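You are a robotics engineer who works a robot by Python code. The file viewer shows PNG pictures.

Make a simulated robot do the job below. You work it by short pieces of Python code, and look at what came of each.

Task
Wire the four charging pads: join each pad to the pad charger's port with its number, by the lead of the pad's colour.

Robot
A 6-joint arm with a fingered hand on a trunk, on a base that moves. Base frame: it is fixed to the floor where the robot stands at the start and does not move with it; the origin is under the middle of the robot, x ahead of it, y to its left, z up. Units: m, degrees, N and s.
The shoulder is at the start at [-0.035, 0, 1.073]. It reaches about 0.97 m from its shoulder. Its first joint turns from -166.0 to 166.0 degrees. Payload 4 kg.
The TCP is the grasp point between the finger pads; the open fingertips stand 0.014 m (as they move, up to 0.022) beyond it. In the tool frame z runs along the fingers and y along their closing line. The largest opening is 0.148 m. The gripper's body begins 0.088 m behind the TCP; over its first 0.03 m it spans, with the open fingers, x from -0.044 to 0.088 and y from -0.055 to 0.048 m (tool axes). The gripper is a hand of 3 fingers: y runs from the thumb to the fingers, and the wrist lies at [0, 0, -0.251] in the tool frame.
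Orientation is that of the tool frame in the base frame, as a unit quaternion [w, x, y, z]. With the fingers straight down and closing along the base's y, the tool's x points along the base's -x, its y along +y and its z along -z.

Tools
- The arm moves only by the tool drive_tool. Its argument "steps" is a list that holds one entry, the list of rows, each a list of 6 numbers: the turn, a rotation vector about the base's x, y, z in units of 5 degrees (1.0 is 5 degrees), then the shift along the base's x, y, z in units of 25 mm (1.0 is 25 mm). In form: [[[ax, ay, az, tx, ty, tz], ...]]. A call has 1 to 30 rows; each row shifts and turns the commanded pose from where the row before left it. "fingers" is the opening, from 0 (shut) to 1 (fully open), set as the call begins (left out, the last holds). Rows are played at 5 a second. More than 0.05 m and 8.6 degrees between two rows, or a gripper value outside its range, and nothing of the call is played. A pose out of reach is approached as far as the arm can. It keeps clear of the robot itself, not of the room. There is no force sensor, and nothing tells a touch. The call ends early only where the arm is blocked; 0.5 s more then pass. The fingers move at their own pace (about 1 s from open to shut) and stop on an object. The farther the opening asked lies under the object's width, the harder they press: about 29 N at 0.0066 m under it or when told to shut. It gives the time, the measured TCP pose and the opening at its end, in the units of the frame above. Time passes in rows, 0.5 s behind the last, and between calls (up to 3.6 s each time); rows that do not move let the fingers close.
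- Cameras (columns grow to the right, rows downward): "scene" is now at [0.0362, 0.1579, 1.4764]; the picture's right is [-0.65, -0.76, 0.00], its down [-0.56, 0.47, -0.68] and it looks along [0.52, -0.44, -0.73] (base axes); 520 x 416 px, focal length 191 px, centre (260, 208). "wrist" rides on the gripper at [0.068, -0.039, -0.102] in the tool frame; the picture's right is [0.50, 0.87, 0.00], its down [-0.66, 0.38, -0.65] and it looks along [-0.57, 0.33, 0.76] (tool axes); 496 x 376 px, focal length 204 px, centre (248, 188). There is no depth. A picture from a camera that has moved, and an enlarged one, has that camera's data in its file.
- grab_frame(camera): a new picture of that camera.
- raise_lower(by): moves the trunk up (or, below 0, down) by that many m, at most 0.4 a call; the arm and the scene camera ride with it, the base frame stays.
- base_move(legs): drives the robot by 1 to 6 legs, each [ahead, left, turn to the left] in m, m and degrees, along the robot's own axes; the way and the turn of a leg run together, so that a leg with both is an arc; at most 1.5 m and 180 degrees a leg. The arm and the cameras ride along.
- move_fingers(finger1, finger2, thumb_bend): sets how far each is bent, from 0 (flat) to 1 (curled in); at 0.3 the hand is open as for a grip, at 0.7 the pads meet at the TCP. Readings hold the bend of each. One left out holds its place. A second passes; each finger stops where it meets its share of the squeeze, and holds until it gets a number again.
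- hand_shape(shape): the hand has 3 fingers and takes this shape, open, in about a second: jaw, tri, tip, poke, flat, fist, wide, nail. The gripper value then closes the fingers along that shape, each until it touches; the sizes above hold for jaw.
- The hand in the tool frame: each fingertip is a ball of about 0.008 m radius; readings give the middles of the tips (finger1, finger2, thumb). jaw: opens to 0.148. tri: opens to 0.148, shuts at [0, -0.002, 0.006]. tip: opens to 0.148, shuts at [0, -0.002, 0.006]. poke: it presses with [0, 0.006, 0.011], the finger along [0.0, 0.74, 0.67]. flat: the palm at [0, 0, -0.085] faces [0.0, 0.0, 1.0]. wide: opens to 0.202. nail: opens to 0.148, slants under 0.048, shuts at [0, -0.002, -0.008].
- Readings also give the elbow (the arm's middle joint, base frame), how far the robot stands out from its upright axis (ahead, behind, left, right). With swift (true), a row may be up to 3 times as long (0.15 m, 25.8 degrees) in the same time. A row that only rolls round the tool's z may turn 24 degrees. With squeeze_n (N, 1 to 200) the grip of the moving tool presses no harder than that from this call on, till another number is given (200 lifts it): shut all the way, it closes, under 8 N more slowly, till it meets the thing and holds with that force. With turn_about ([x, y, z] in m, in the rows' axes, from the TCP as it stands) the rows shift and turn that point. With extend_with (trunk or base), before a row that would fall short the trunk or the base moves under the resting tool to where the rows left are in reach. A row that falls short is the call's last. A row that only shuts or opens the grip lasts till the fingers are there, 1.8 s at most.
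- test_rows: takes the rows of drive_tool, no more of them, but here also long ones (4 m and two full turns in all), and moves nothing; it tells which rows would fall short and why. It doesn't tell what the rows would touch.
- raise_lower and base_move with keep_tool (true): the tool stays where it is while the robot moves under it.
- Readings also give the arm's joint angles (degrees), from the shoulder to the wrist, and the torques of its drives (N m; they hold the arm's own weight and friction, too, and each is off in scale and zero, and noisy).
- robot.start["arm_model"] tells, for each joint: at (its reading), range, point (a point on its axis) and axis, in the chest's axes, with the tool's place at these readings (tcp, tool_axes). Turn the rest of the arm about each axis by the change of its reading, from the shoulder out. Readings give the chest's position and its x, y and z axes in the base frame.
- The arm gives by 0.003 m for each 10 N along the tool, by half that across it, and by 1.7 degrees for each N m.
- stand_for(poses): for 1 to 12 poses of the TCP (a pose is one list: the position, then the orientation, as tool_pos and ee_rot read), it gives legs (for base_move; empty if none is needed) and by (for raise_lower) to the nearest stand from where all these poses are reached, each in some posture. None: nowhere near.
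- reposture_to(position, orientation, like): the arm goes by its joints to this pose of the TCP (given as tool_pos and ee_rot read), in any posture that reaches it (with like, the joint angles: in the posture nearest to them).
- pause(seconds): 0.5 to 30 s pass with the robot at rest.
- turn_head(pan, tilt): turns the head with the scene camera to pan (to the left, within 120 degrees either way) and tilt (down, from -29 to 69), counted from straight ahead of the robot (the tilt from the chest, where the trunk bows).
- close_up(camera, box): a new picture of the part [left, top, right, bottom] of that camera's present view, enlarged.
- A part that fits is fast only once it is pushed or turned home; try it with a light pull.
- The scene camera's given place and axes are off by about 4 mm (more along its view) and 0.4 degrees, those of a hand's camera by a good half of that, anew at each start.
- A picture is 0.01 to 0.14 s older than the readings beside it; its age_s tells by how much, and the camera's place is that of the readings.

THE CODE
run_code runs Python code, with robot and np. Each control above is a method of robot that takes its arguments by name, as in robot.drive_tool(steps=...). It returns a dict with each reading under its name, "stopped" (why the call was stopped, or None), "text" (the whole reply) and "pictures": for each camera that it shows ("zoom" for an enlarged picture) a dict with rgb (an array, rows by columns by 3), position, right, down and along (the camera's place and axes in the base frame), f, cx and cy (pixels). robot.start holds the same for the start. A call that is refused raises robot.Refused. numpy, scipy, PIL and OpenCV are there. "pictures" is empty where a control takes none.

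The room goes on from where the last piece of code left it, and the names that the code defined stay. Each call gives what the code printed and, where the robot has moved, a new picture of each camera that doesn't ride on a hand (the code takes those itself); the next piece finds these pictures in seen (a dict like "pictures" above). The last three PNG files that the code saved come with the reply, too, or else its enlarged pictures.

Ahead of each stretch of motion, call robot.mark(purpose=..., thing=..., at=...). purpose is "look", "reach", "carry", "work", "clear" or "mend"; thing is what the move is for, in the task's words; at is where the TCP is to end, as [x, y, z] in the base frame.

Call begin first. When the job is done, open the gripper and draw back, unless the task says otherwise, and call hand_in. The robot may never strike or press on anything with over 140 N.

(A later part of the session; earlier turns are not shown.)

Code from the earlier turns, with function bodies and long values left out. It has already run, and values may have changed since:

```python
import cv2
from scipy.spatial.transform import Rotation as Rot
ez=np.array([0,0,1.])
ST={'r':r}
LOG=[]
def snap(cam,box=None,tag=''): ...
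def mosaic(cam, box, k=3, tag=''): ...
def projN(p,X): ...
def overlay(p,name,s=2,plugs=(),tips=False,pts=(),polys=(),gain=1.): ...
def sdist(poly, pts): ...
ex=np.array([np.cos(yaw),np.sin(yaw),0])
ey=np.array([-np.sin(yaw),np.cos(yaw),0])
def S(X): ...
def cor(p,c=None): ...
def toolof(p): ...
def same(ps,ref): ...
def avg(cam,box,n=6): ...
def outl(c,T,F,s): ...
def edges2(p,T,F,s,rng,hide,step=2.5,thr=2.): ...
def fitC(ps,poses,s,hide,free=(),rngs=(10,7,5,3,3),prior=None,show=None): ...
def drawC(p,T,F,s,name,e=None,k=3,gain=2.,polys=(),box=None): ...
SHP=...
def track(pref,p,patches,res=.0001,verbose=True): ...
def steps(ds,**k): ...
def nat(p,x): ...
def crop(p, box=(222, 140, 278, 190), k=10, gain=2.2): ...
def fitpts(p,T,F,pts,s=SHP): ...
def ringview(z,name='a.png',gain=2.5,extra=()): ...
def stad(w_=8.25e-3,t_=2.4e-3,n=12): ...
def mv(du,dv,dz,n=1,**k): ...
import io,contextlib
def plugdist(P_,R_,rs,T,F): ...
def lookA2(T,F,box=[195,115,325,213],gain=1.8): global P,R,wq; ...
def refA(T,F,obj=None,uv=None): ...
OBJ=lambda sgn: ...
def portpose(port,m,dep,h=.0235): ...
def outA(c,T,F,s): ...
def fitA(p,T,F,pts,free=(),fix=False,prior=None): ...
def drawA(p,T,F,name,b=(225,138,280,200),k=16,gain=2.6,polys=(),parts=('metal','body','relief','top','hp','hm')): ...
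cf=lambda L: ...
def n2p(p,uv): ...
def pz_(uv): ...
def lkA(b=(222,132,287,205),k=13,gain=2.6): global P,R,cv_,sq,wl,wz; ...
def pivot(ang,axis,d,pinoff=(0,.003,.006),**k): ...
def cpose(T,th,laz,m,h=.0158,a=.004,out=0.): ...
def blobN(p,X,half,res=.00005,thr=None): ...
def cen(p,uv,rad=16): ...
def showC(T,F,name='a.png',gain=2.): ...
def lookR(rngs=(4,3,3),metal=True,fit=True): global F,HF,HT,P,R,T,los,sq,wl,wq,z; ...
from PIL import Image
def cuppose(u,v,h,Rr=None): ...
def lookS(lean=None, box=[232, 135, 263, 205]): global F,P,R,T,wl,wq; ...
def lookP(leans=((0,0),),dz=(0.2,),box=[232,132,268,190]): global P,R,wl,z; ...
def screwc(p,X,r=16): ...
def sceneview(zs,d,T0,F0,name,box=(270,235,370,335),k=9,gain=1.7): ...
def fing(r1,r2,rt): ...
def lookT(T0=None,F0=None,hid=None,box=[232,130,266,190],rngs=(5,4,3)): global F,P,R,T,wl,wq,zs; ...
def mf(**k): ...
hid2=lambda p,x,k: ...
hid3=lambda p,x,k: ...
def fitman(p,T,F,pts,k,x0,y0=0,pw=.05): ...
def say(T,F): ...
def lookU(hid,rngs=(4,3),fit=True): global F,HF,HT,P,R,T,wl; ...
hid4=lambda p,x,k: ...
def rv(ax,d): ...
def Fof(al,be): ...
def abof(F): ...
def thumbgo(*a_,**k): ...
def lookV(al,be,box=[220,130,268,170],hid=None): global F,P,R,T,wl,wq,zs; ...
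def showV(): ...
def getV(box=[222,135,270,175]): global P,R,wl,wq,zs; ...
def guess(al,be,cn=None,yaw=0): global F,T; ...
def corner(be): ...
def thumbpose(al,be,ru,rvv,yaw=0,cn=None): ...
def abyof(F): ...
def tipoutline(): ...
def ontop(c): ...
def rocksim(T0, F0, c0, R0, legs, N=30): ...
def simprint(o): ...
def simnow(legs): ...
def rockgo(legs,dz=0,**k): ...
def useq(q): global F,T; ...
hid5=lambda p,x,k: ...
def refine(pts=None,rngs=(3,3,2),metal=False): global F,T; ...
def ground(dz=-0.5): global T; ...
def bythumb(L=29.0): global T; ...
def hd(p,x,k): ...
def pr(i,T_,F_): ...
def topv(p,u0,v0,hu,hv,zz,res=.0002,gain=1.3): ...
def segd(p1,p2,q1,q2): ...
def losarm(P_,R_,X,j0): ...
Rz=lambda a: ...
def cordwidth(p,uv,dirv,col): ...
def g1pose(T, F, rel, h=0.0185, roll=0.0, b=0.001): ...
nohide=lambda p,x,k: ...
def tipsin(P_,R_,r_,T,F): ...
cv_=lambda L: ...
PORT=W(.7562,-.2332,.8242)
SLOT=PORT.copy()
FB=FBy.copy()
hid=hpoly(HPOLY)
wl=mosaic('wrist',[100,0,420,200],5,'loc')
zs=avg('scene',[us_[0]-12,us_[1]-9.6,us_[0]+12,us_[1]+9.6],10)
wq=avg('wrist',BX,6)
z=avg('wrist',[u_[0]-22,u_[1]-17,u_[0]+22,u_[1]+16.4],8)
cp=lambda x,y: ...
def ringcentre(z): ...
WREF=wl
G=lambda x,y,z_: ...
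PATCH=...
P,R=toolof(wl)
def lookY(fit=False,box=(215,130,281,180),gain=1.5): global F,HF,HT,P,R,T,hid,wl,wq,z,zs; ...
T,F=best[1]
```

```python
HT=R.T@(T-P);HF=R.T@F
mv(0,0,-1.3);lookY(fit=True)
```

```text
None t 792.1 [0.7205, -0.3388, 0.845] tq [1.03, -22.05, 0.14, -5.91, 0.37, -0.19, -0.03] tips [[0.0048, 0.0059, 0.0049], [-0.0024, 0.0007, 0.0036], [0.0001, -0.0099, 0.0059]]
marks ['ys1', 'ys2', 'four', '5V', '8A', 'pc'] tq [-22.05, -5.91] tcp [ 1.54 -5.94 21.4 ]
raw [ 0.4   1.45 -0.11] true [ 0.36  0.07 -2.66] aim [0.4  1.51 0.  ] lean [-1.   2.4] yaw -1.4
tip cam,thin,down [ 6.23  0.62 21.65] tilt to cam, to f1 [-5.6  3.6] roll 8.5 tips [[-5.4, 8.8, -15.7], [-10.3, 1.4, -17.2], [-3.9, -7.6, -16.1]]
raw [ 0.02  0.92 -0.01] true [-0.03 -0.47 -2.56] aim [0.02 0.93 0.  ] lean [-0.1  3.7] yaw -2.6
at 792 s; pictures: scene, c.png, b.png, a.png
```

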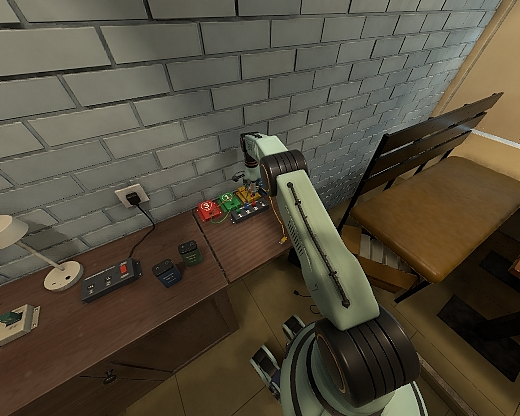

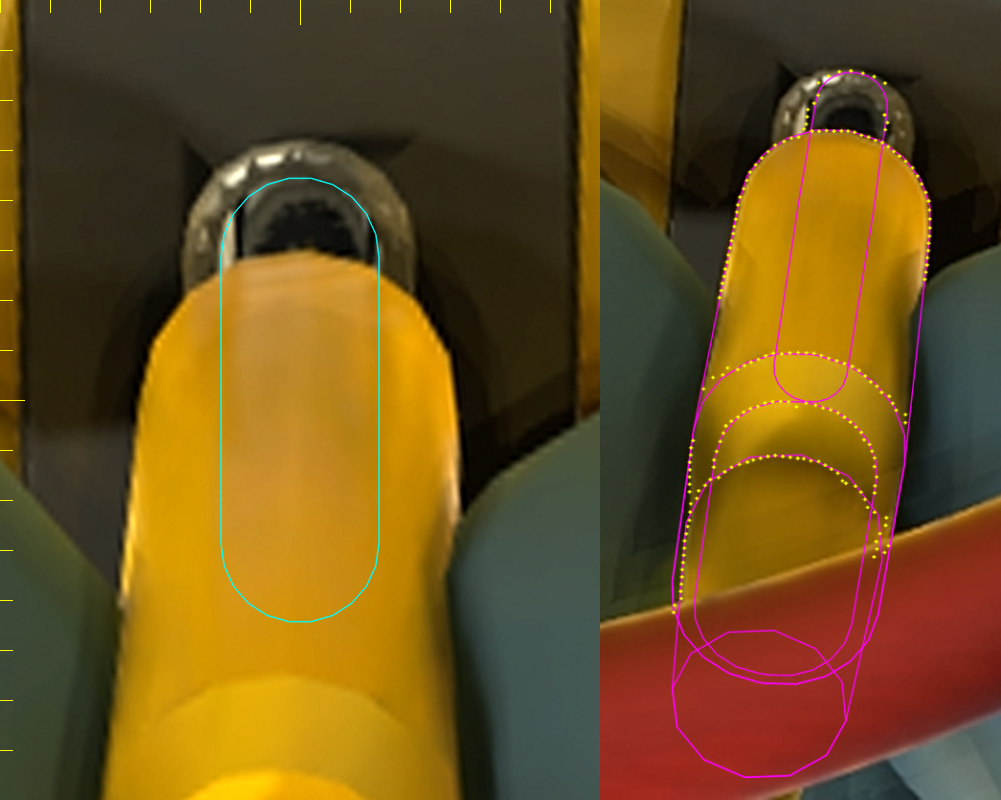

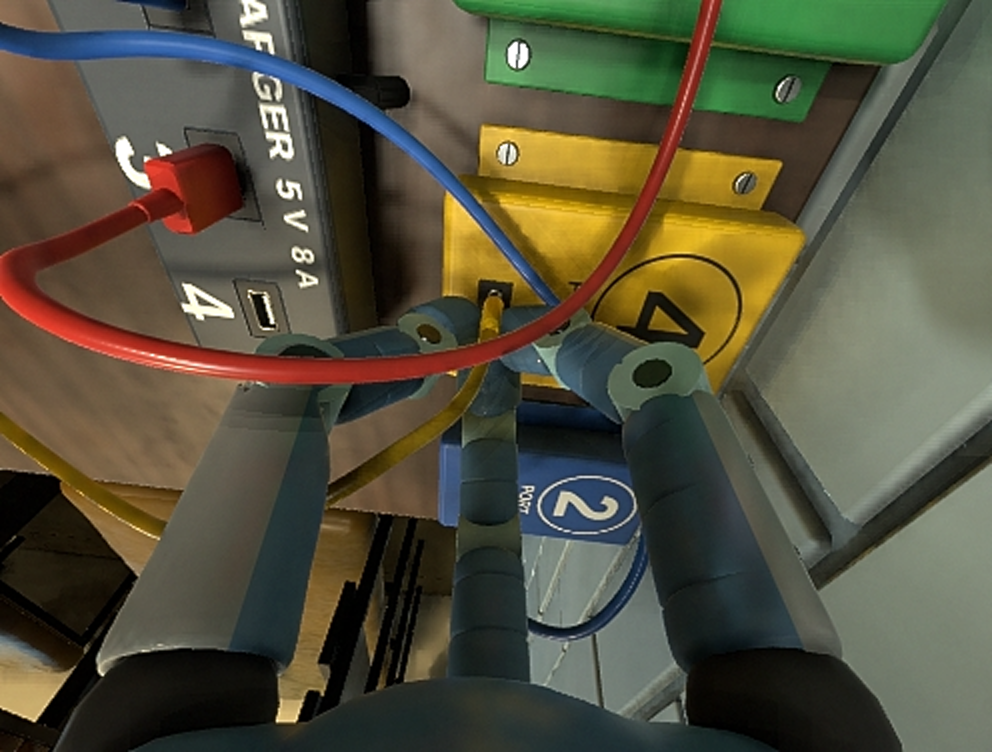

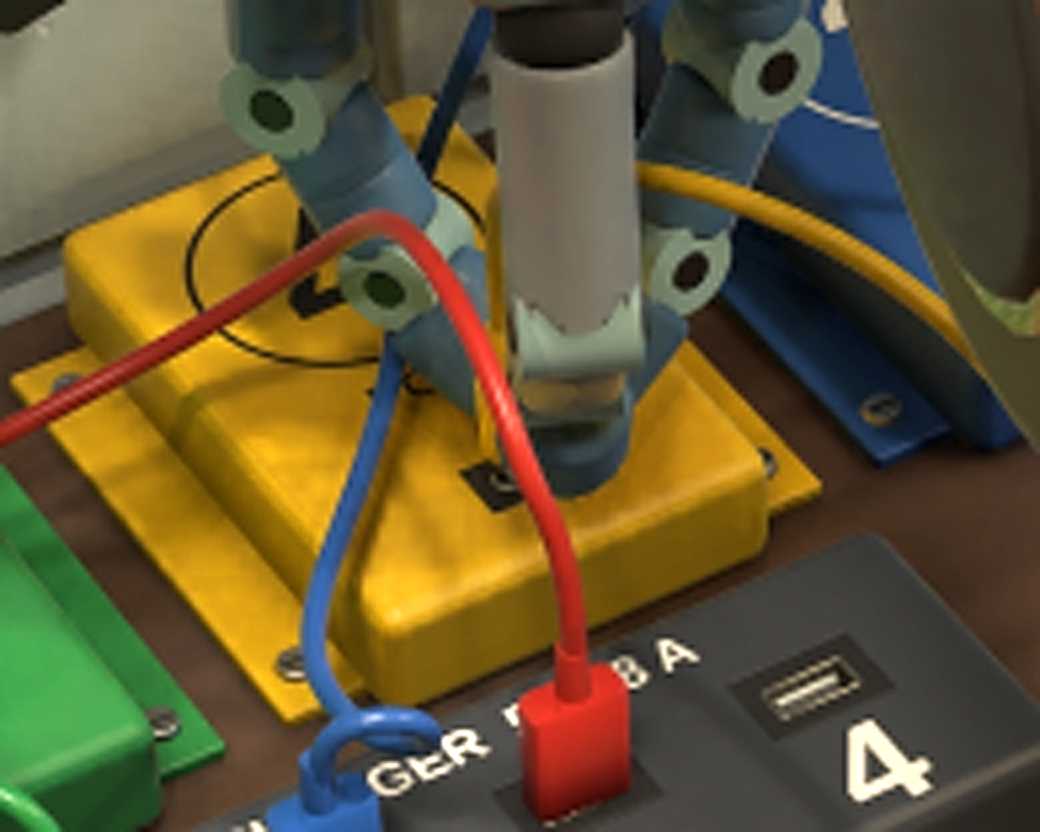

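```python
HT=R.T@(T-P);HF=R.T@F;Tin,Fin=T.copy(),F.copy()
r=robot.move_fingers(finger1=.672,finger2=.70,thumb_bend=.672);ST['r']=r;print(r['stopped'],r['t'],r['bend'],r['fingertips'],r['joint torques'])
def lookZ(T0=None,F0=None,fit=True,gain=1.5,alts=((0,0),(-4,0),(4,0),(0,-4),(0,4),(-8,0),(-4,-4))):
    # plug standing in the slot; fingers masked by colour
    global wq,wl,P,R,T,F,z,zs,hid
    T0=T if T0 is None else T0;F0=F if F0 is None else F0
    for i in range(3): snap('wrist');LOG.pop()
    wq=avg('wrist',[212,124,288,181.6],6);wl=mosaic('wrist',[100,0,420,200],5,'loc');same([wq],wl)
    with contextlib.redirect_stdout(io.StringIO()): ob=track(WREF,wl,PATCH)
    P,R=toolof(wl);print('marks',[o[0] for o in ob],'tq',ST['r']['joint torques'][1:4:2],'tcp',(S(P-SLOT)*1000).round(2),'tips',[(S(P+R@t_-SLOT)*1000).round(1).tolist() for t_ in wl['tips']])
    im=cv2.blur(wq['rgb'],(3,3)).astype(float)
    m=((im[...,1]<.45*im[...,0])&(im[...,0]>50)&(im[...,2]>.45*im[...,1]))|((im[...,2]>im[...,0]*1.02)&(im[...,1]>im[...,0]*1.1))|(im[...,1]>im[...,0]*1.12)
    m=cv2.dilate(cv2.morphologyEx(m.astype(np.uint8),cv2.MORPH_OPEN,np.ones((5,5),np.uint8)),np.ones((9,9),np.uint8))
    def hid(p,x,k):
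        xi=np.clip(np.round(x).astype(int),0,[m.shape[1]-1,m.shape[0]-1]);return (m[xi[:,1],xi[:,0]]>0)|(k=='metal')
    E=None
    if fit:
        best=None
        for a_,b_ in alts:
            Q=Rot.from_rotvec(np.radians(-ex*a_+ey*b_)).as_matrix()
            try:
                with contextlib.redirect_stdout(io.StringIO()): (po,),_=fitC([wq],[(T0,Q@F0)],SHP,hid,rngs=(7,5,3,3))
            except Exception as e: continue
            E=edges2(wq,*po,SHP,3,hid);H=outl(cor(wq),*po,SHP);sc_=sum((np.abs(sdist(H[k],E[k]))<.7).sum() for k in H if len(E[k]))
            if best is None or sc_>best[0]: best=(sc_,po,E)
        T,F=best[1];E=best[2];print('score',best[0])
    else: T,F=T0,F0
    say(T,F);drawC(wq,T,F,SHP,'c.png',E,gain=gain)
    im1=crop(wq,(222,126,278,180),15,gain);im2=np.array(Image.open('c.png'));k=im1.shape[0]/im2.shape[0];im2=cv2.resize(im2,(int(im2.shape[1]*k),im1.shape[0]),interpolation=cv2.INTER_AREA)
    Image.fromarray(np.hstack([im1,im2])).save('c.png');overlay(snap('wrist'),'b.png',2,gain=1.3)
    s1=snap('scene');us_=projN(cor(s1),PORT+ez*.012);zs=avg('scene',[us_[0]-12,us_[1]-9.6,us_[0]+12,us_[1]+9.6],8);overlay(zs,'a.png',2,gain=1.4)
lookZ()
```

```text
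None 792.9 [0.68, 0.69, 0.67] [[0.0092, 0.0082, 0.0049], [-0.0066, 0.0046, 0.0068], [-0.0007, -0.0148, 0.0056]] [2.45, -25.46, 0.27, -7.05, 0.11, -0.02, -0.02]
marks ['ys1', 'ys2', '5V', '8A', 'pc'] tq [-25.46, -7.05] tcp [ 1.61 -5.52 19.36] tips [[12.5, -0.4, 13.8], [2.6, -13.2, 12.3], [-12.5, 0.1, 14.9]]
score 139
raw [-0.18  0.68  1.95] true [-0.23 -0.75 -0.57] aim [-0.22 -0.43  0.  ] lean [-4.7  2.8] yaw -2.2
at 793 s; pictures: scene, c.png, b.png, a.png
```

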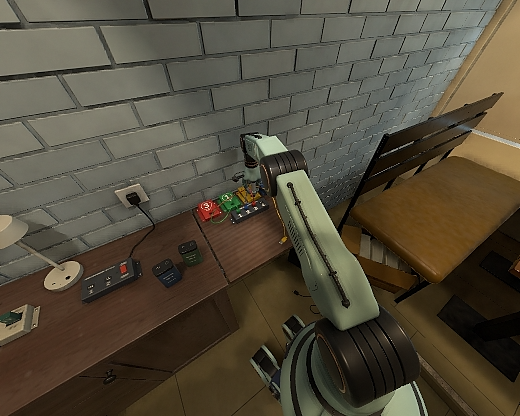

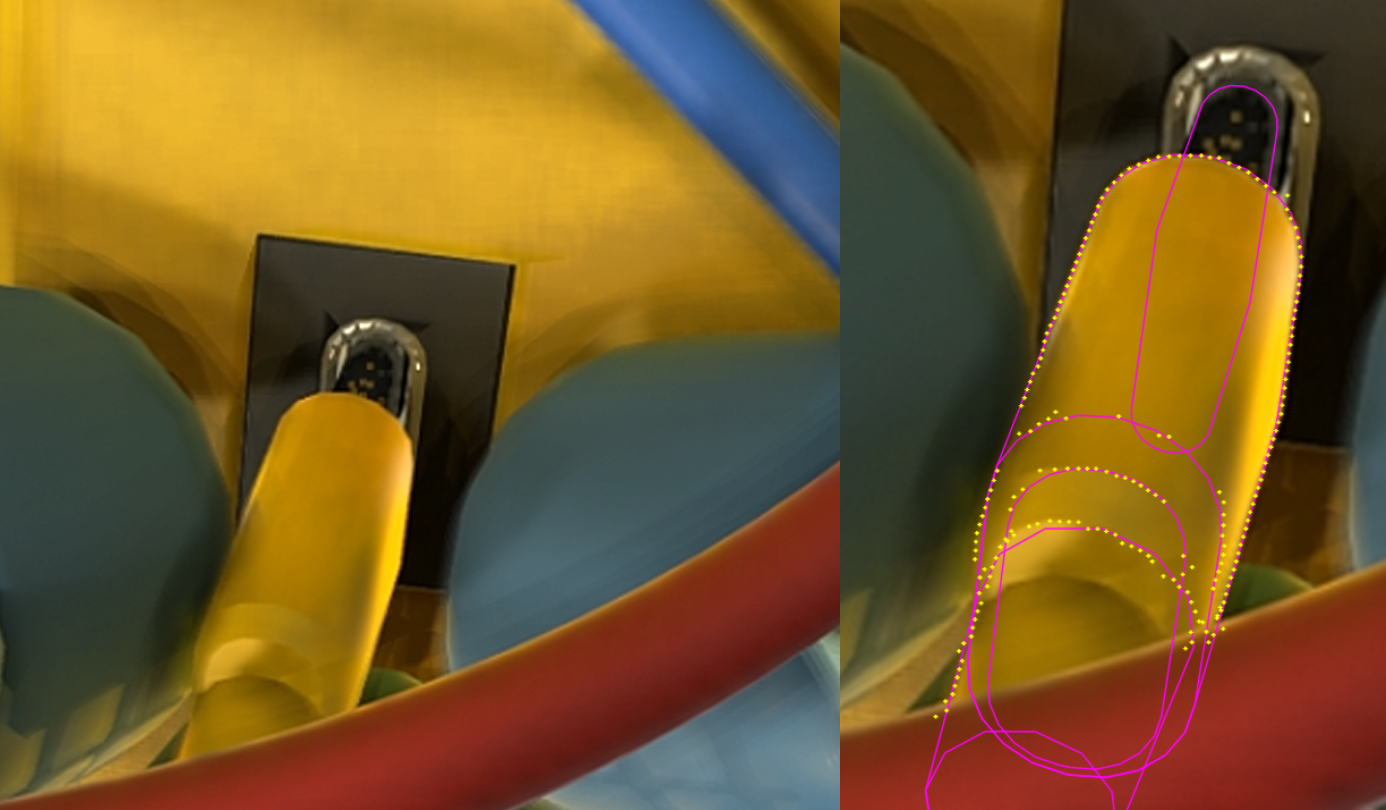

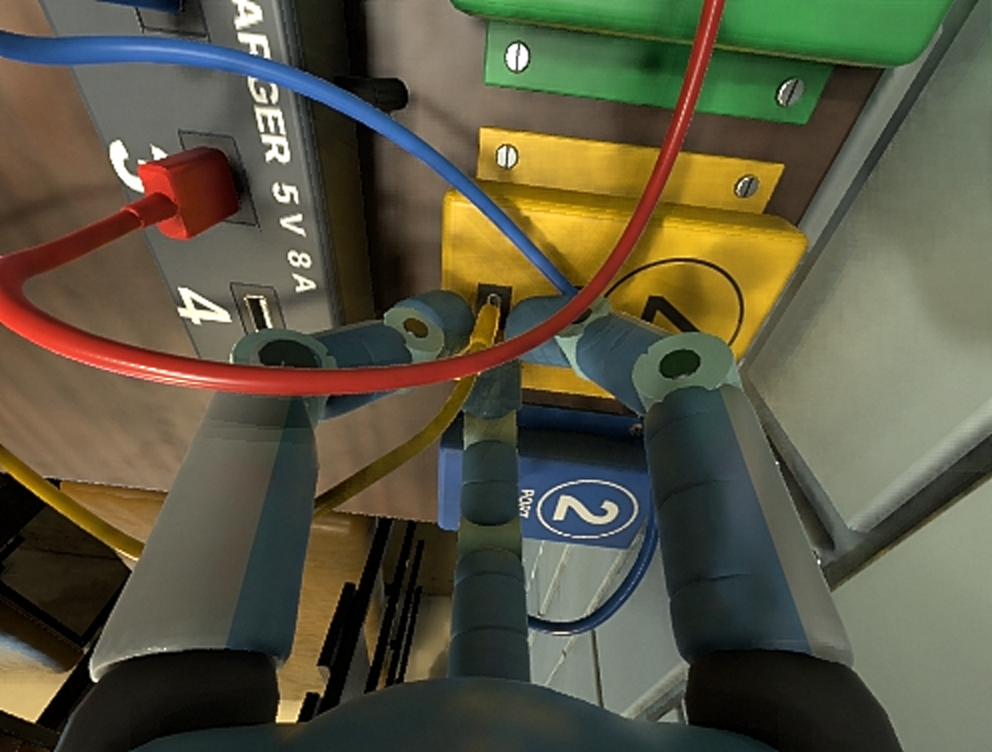

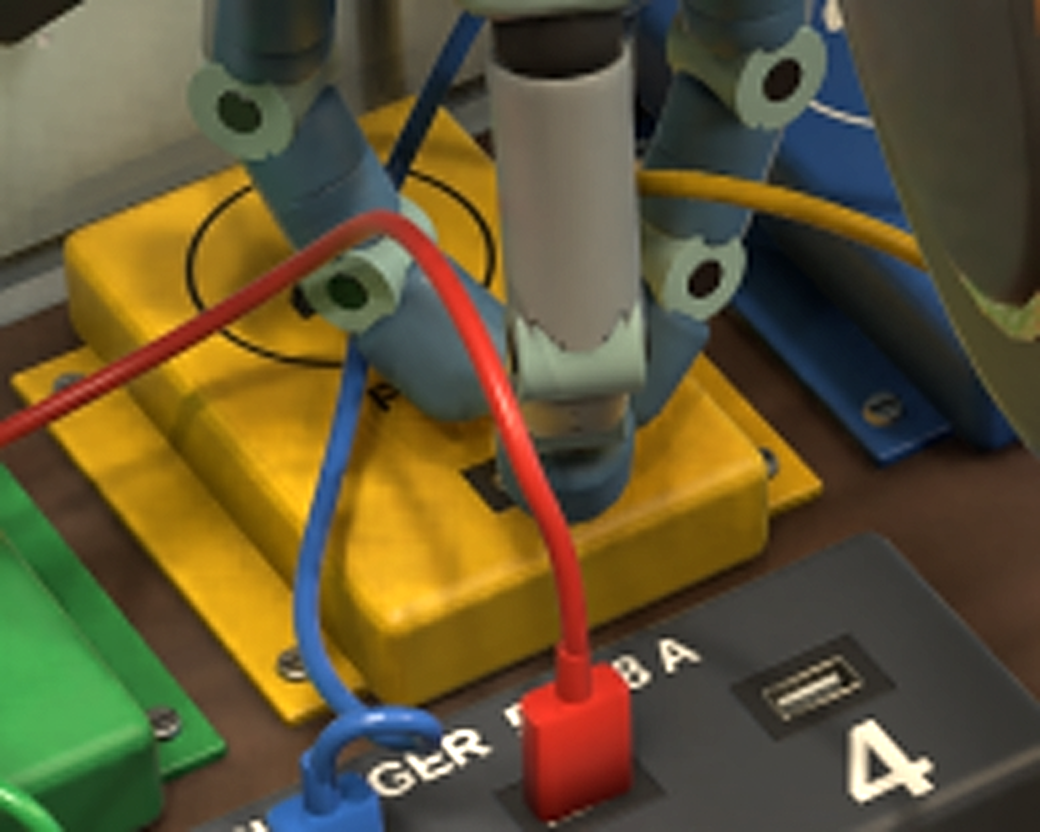

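```python
cz=lambda L:[(222+x/15,126+y/15) for x,y in L]
pts={'body':cz([(242,518),(258,478),(280,422),(298,401),(335,392),(378,400),(405,425),(413,460),(408,520),(402,570),(385,625),(370,672)]),
     'rear1':cz([(208,625),(232,606),(270,602),(310,612),(338,635)]),
     'rear2':cz([(203,665),(222,644),(255,637),(290,646),(315,672)]),
     'relief':cz([(200,694),(225,679),(260,676),(295,686),(322,708)])}
T,F=fitpts(wq,T,F,pts);say(T,F);drawC(wq,T,F,SHP,'a.png',gain=1.5)
print([(F.T@(P+R@t_-T)*1000).round(1).tolist() for t_ in wl['tips']])
u_=nat(wl,projN(cor(wl),PORT));z=avg('wrist',[u_[0]-16,u_[1]-12,u_[0]+16,u_[1]+12.2],8);same([z],wl)
ringview(z,'b.png',extra=[([SLOT+FB@x for x in stad(8.9e-3,3.16e-3)],(0,255,255))],gain=2.5)
```

```text
rms 0.81
raw [0.09 1.29 1.  ] true [ 0.04 -0.13 -1.53] aim [0.07 0.73 0.  ] lean [-6.  -3.2] yaw -0.1
[[-0.9, 13.7, -11.5], [-13.9, 3.7, -11.7], [-0.4, -11.1, -15.2]]
at 793 s; pictures: a.png, b.png
```

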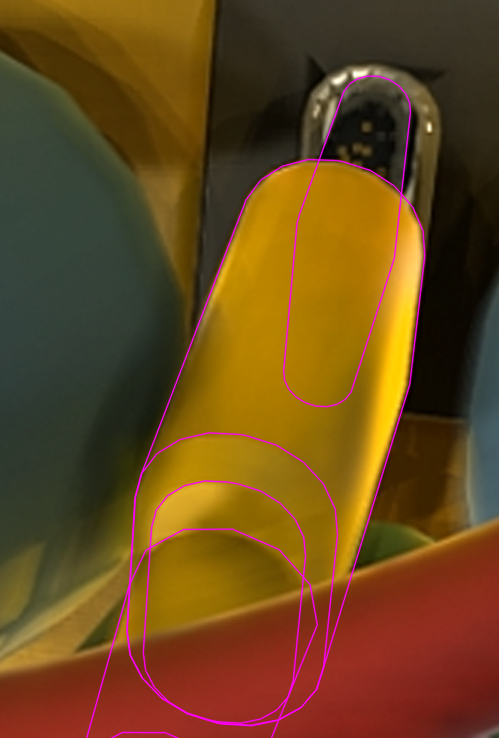

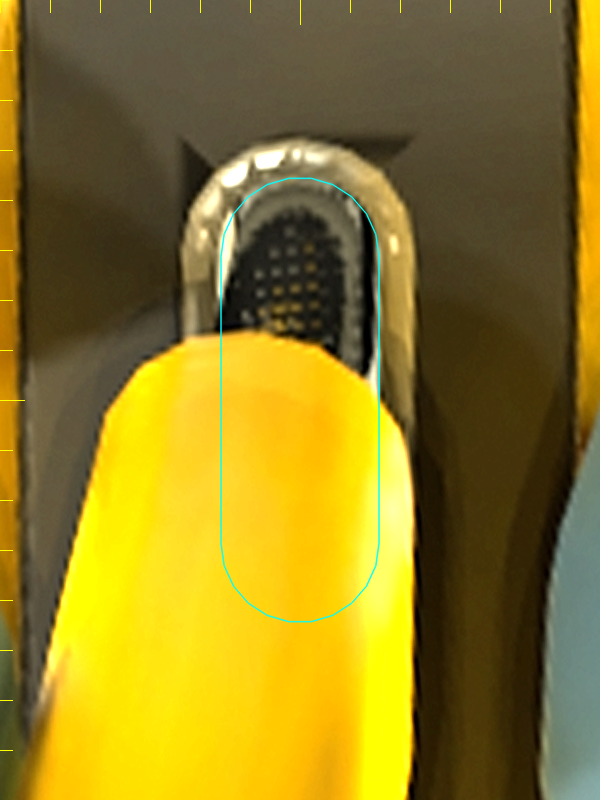

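```python
steps([(ex*.1+ey*.4+ez*2.5)*.001,(ex*.1+ey*.6+ez*3.5)*.001]);lookZ(fit=False)
u_=nat(wl,projN(cor(wl),PORT));z=avg('wrist',[u_[0]-16,u_[1]-12,u_[0]+16,u_[1]+12.2],8);same([z],wl)
ringview(z,'b.png',extra=[([SLOT+FB@x for x in stad(8.9e-3,3.16e-3)],(0,255,255))],gain=2.)
```

```text
None t 794.0 [0.7204, -0.3377, 0.8487] tq [2.2, -24.63, 0.44, -7.39, 0.03, 0.06, 0.03] tips [[0.0112, 0.0085, 0.0051], [-0.0066, 0.0046, 0.0068], [-0.0003, -0.0137, 0.0058]]
marks ['ys1', 'ys2', 'four', '5V', '8A', 'pc'] tq [-24.63, -7.39] tcp [ 2.14 -4.51 25.17] tips [[14.1, 2.3, 19.4], [3.1, -12.2, 18.1], [-10.8, 1.0, 20.4]]
raw [0.09 1.29 1.  ] true [ 0.03 -0.1  -1.55] aim [0.07 0.75 0.  ] lean [-6.  -3.2] yaw -0.1
at 794 s; pictures: scene, c.png, a.png, b.png
```

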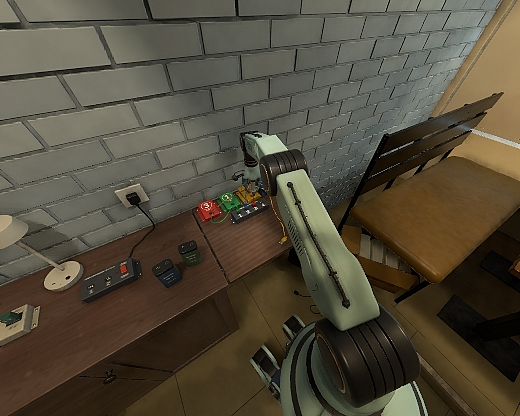

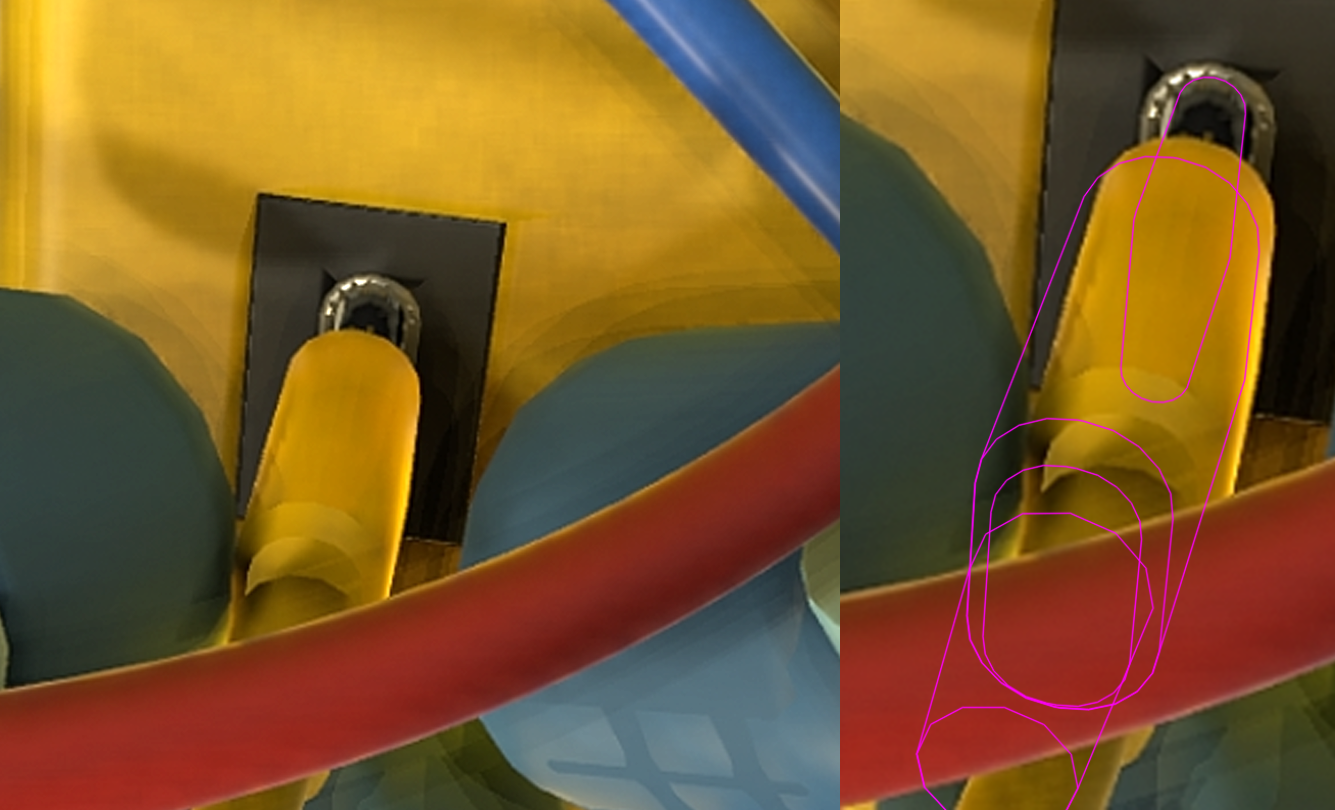

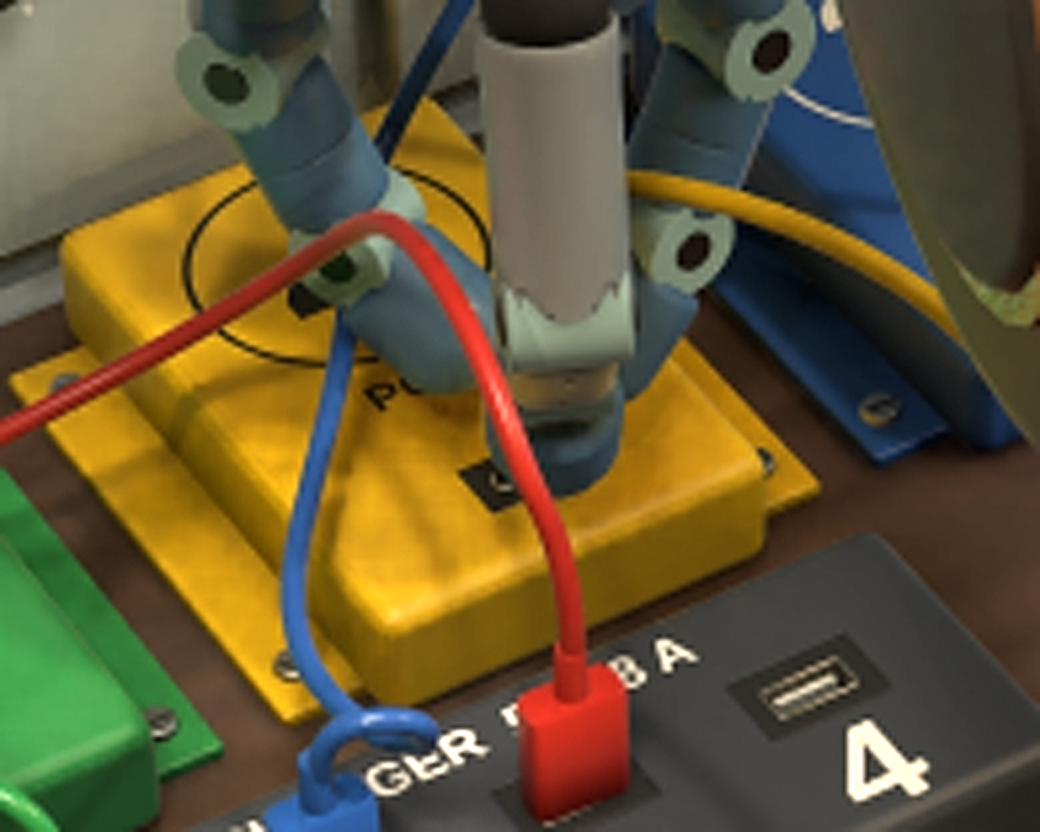

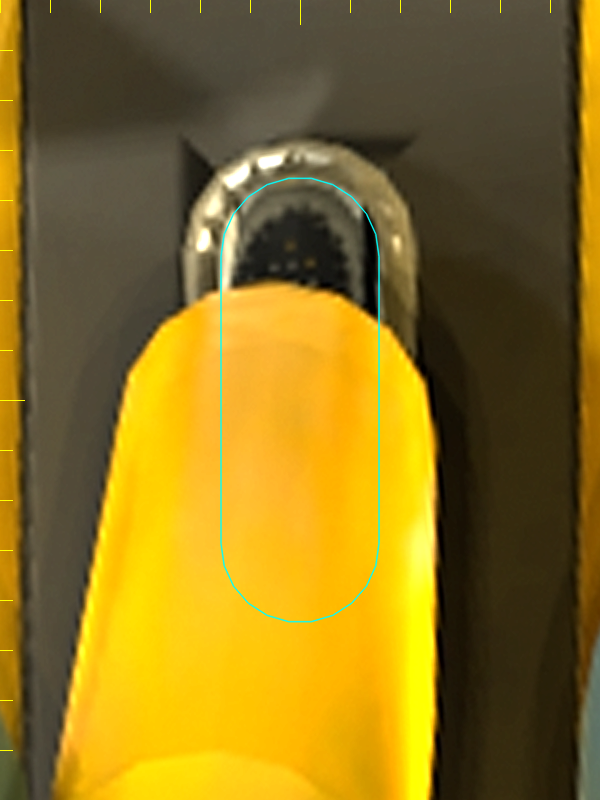

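```python
steps([(ey*.4+ez*3.5)*.001,(-ex*.2+ey*1.2+ez*3.9)*.001])
Fu=Rot.from_rotvec(np.radians(-ex*0-ey*5)).as_matrix()@FB
lookZ(SLOT+(ey*1.1+ez*1.0)*.001,Fu)
u_=nat(wl,projN(cor(wl),PORT));z=avg('wrist',[u_[0]-16,u_[1]-12,u_[0]+16,u_[1]+12.2],8);same([z],wl)
ringview(z,'b.png',extra=[([SLOT+FB@x for x in stad(8.9e-3,3.16e-3)],(0,255,255))],gain=2.)
```

```text
None t 795.0 [0.7211, -0.3359, 0.8559] tq [2.18, -24.33, 0.43, -7.5, 0.11, 0.01, -0.02] tips [[0.0112, 0.0085, 0.0051], [-0.0066, 0.0046, 0.0068], [-0.0003, -0.0137, 0.0058]]
marks ['ys1', 'ys2', 'four', '5V', '8A', 'pc'] tq [-24.33, -7.5] tcp [ 1.71 -3.16 32.69] tips [[13.7, 3.7, 26.9], [2.7, -10.9, 25.6], [-11.3, 2.4, 28.0]]
score 157
raw [0.03 1.05 0.63] true [-0.01 -0.29 -1.94] aim [0.02 0.72 0.  ] lean [-4.3  3.2] yaw -0.5
at 795 s; pictures: scene, c.png, a.png, b.png
```

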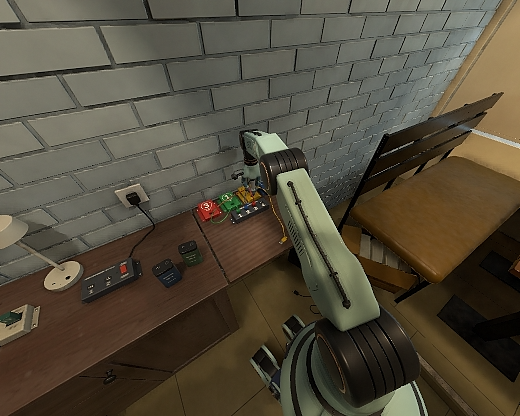

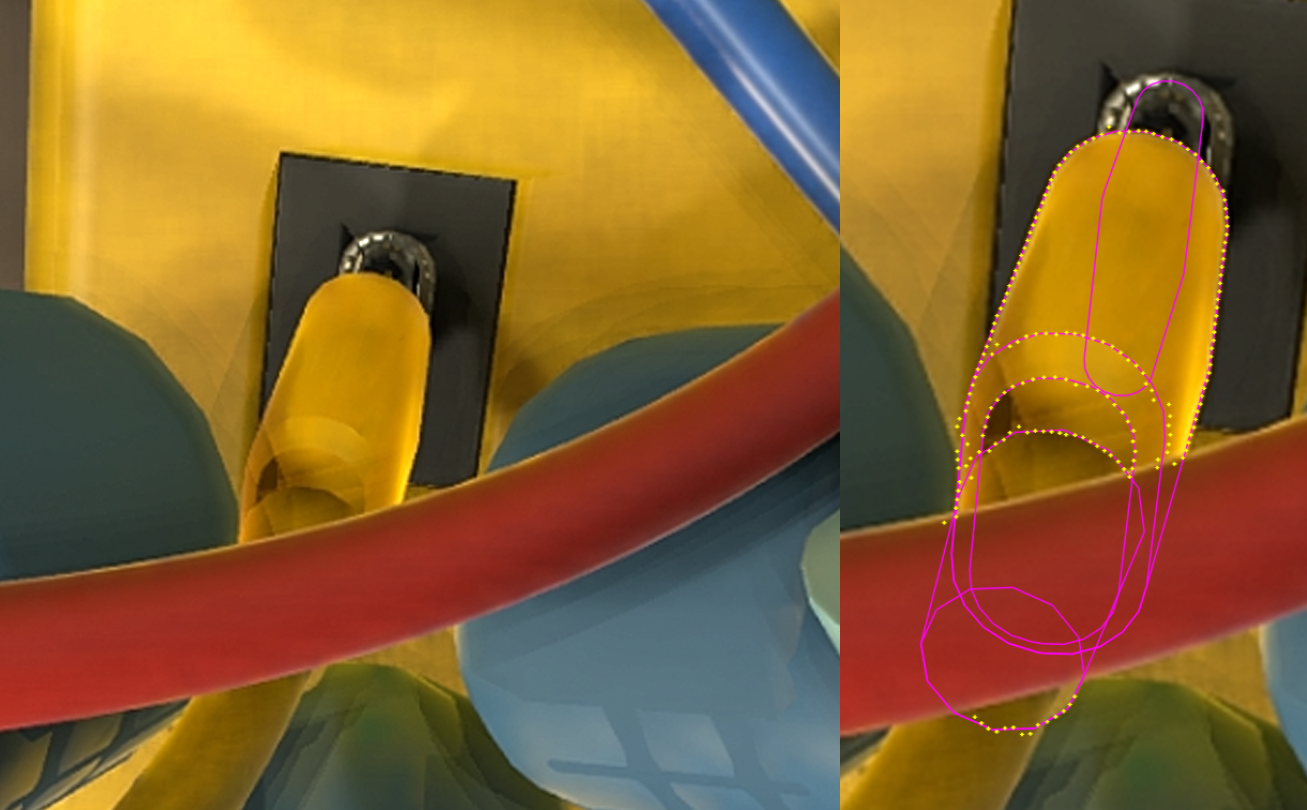

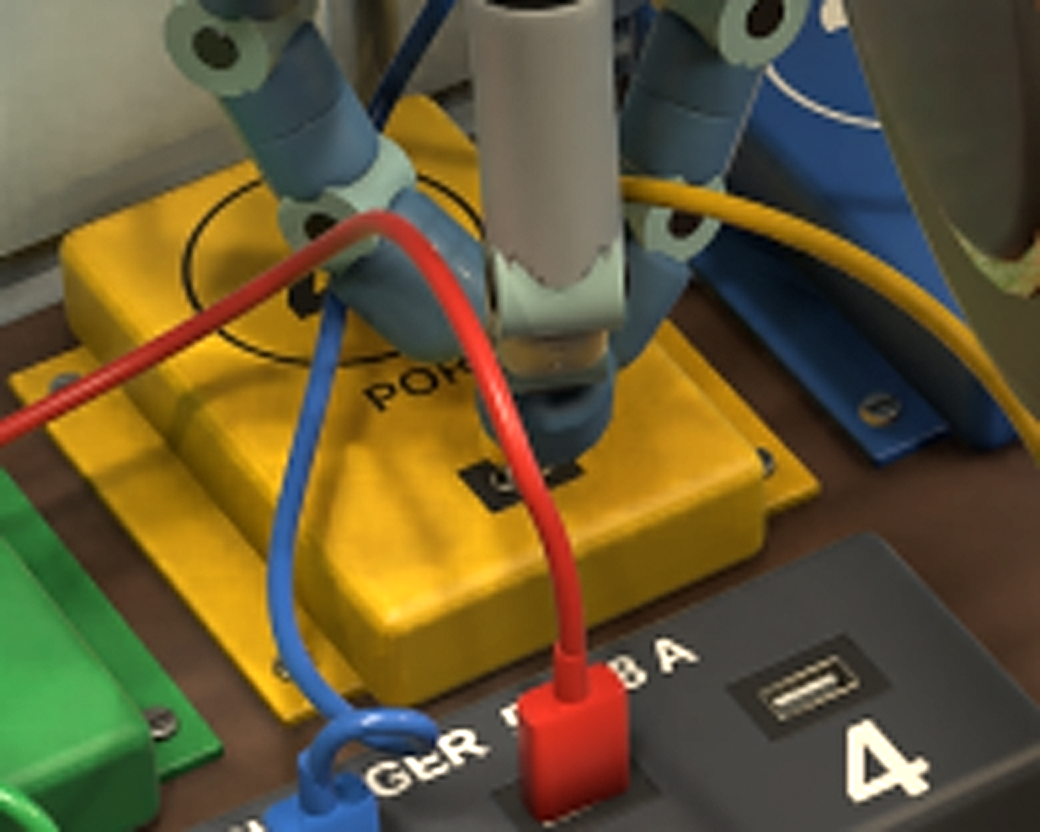

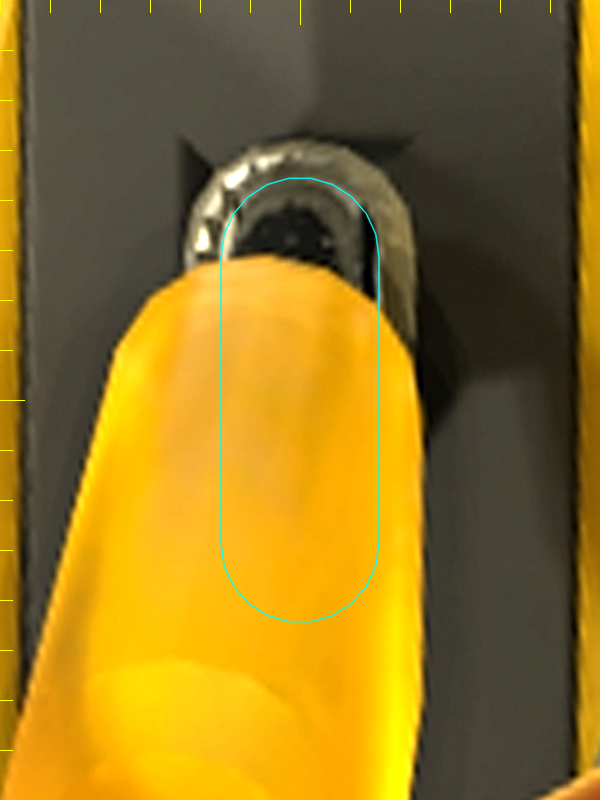

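```python
r=robot.move_fingers(thumb_bend=.686);ST['r']=r;print(r['stopped'],r['t'],r['bend'],r['fingertips'],r['joint torques'])
lookZ()
```

```text
None 796.0 [0.67, 0.69, 0.68] [[0.0123, 0.0072, 0.0054], [-0.0066, 0.0046, 0.0068], [-0.0005, -0.0114, 0.0058]] [2.01, -24.58, 0.13, -7.36, 0.05, -0.08, 0.0]
marks ['ys1', 'ys2', 'four', '5V', '8A', 'pc'] tq [-24.58, -7.36] tcp [ 1.7  -3.16 32.57] tips [[12.9, 5.2, 26.6], [2.7, -10.9, 25.5], [-9.3, 1.2, 27.7]]
score 119
raw [-0.3   0.72  0.97] true [-0.36 -0.63 -1.6 ] aim [-0.32  0.21  0.  ] lean [-0.5  4.1] yaw -6.8
at 796 s; pictures: scene, c.png, b.png, a.png
```

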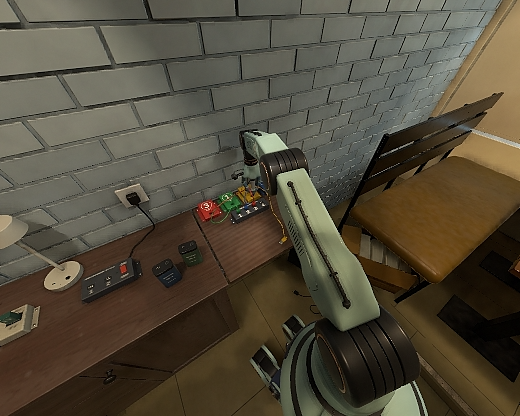

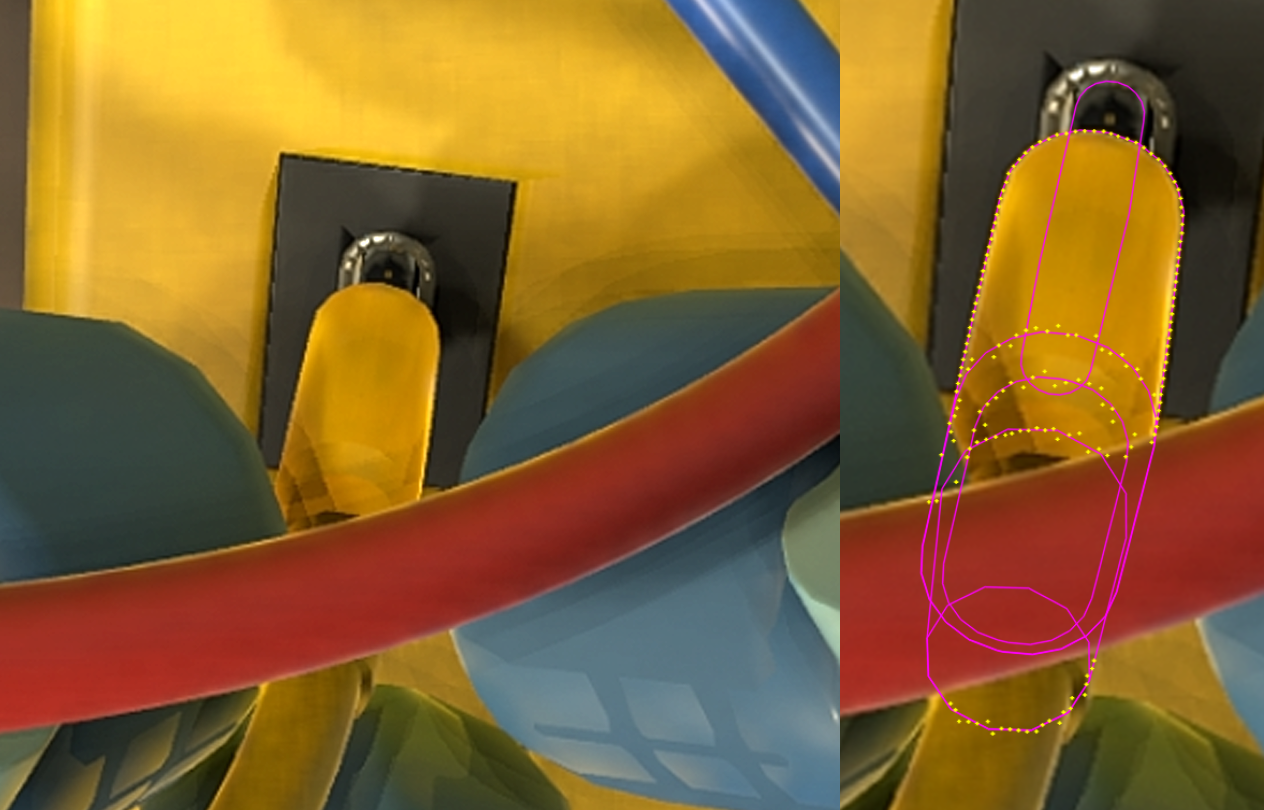

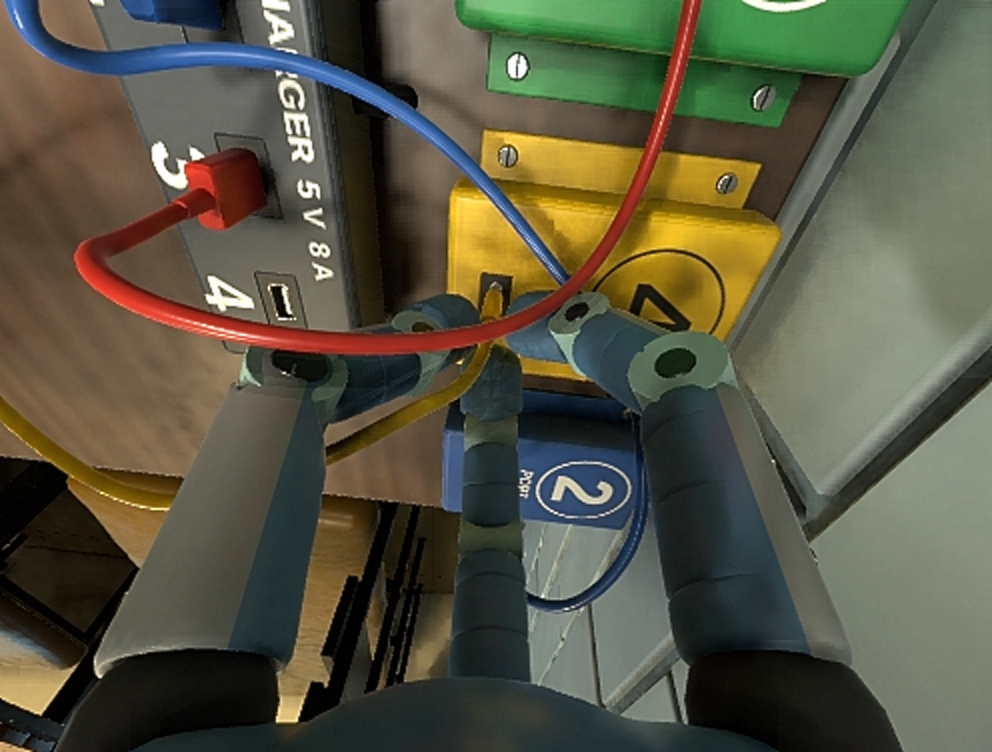

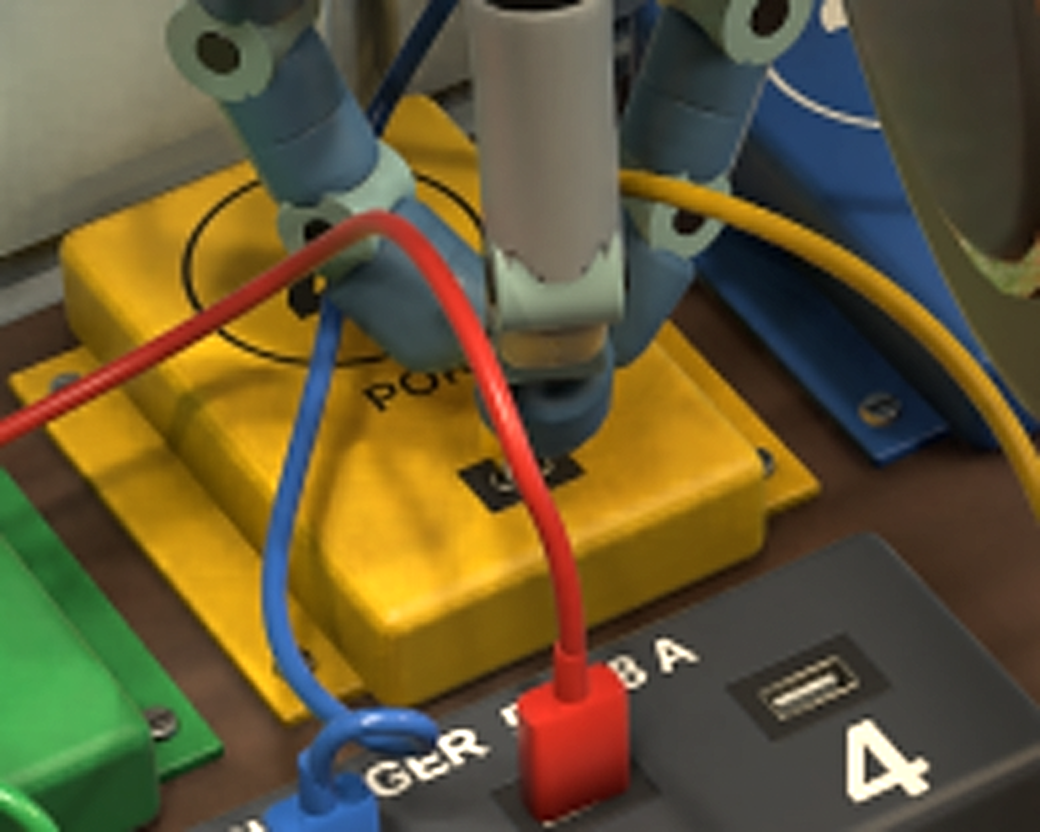

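```python
mv(-.3,2.1,2.6);lookZ(SLOT+(ey*1.1+ez*1.0)*.001,FB)
```

```text
None t 796.6 [0.7207, -0.3324, 0.8588] tq [2.27, -24.97, 0.46, -7.51, 0.07, -0.02, 0.01] tips [[0.0123, 0.0072, 0.0054], [-0.0074, 0.0044, 0.0056], [-0.0005, -0.0114, 0.0058]]
marks ['ys1', 'ys2', 'four', '5V', '8A', 'pc'] tq [-24.97, -7.51] tcp [ 1.64 -0.01 35.24] tips [[12.9, 8.4, 29.3], [2.2, -8.4, 29.4], [-9.3, 4.4, 30.3]]
score 139
raw [0.02 1.05 0.6 ] true [-0.03 -0.32 -1.96] aim [0.01 0.73 0.  ] lean [-0.8  4.7] yaw -0.3
at 797 s; pictures: scene, c.png, b.png, a.png
```

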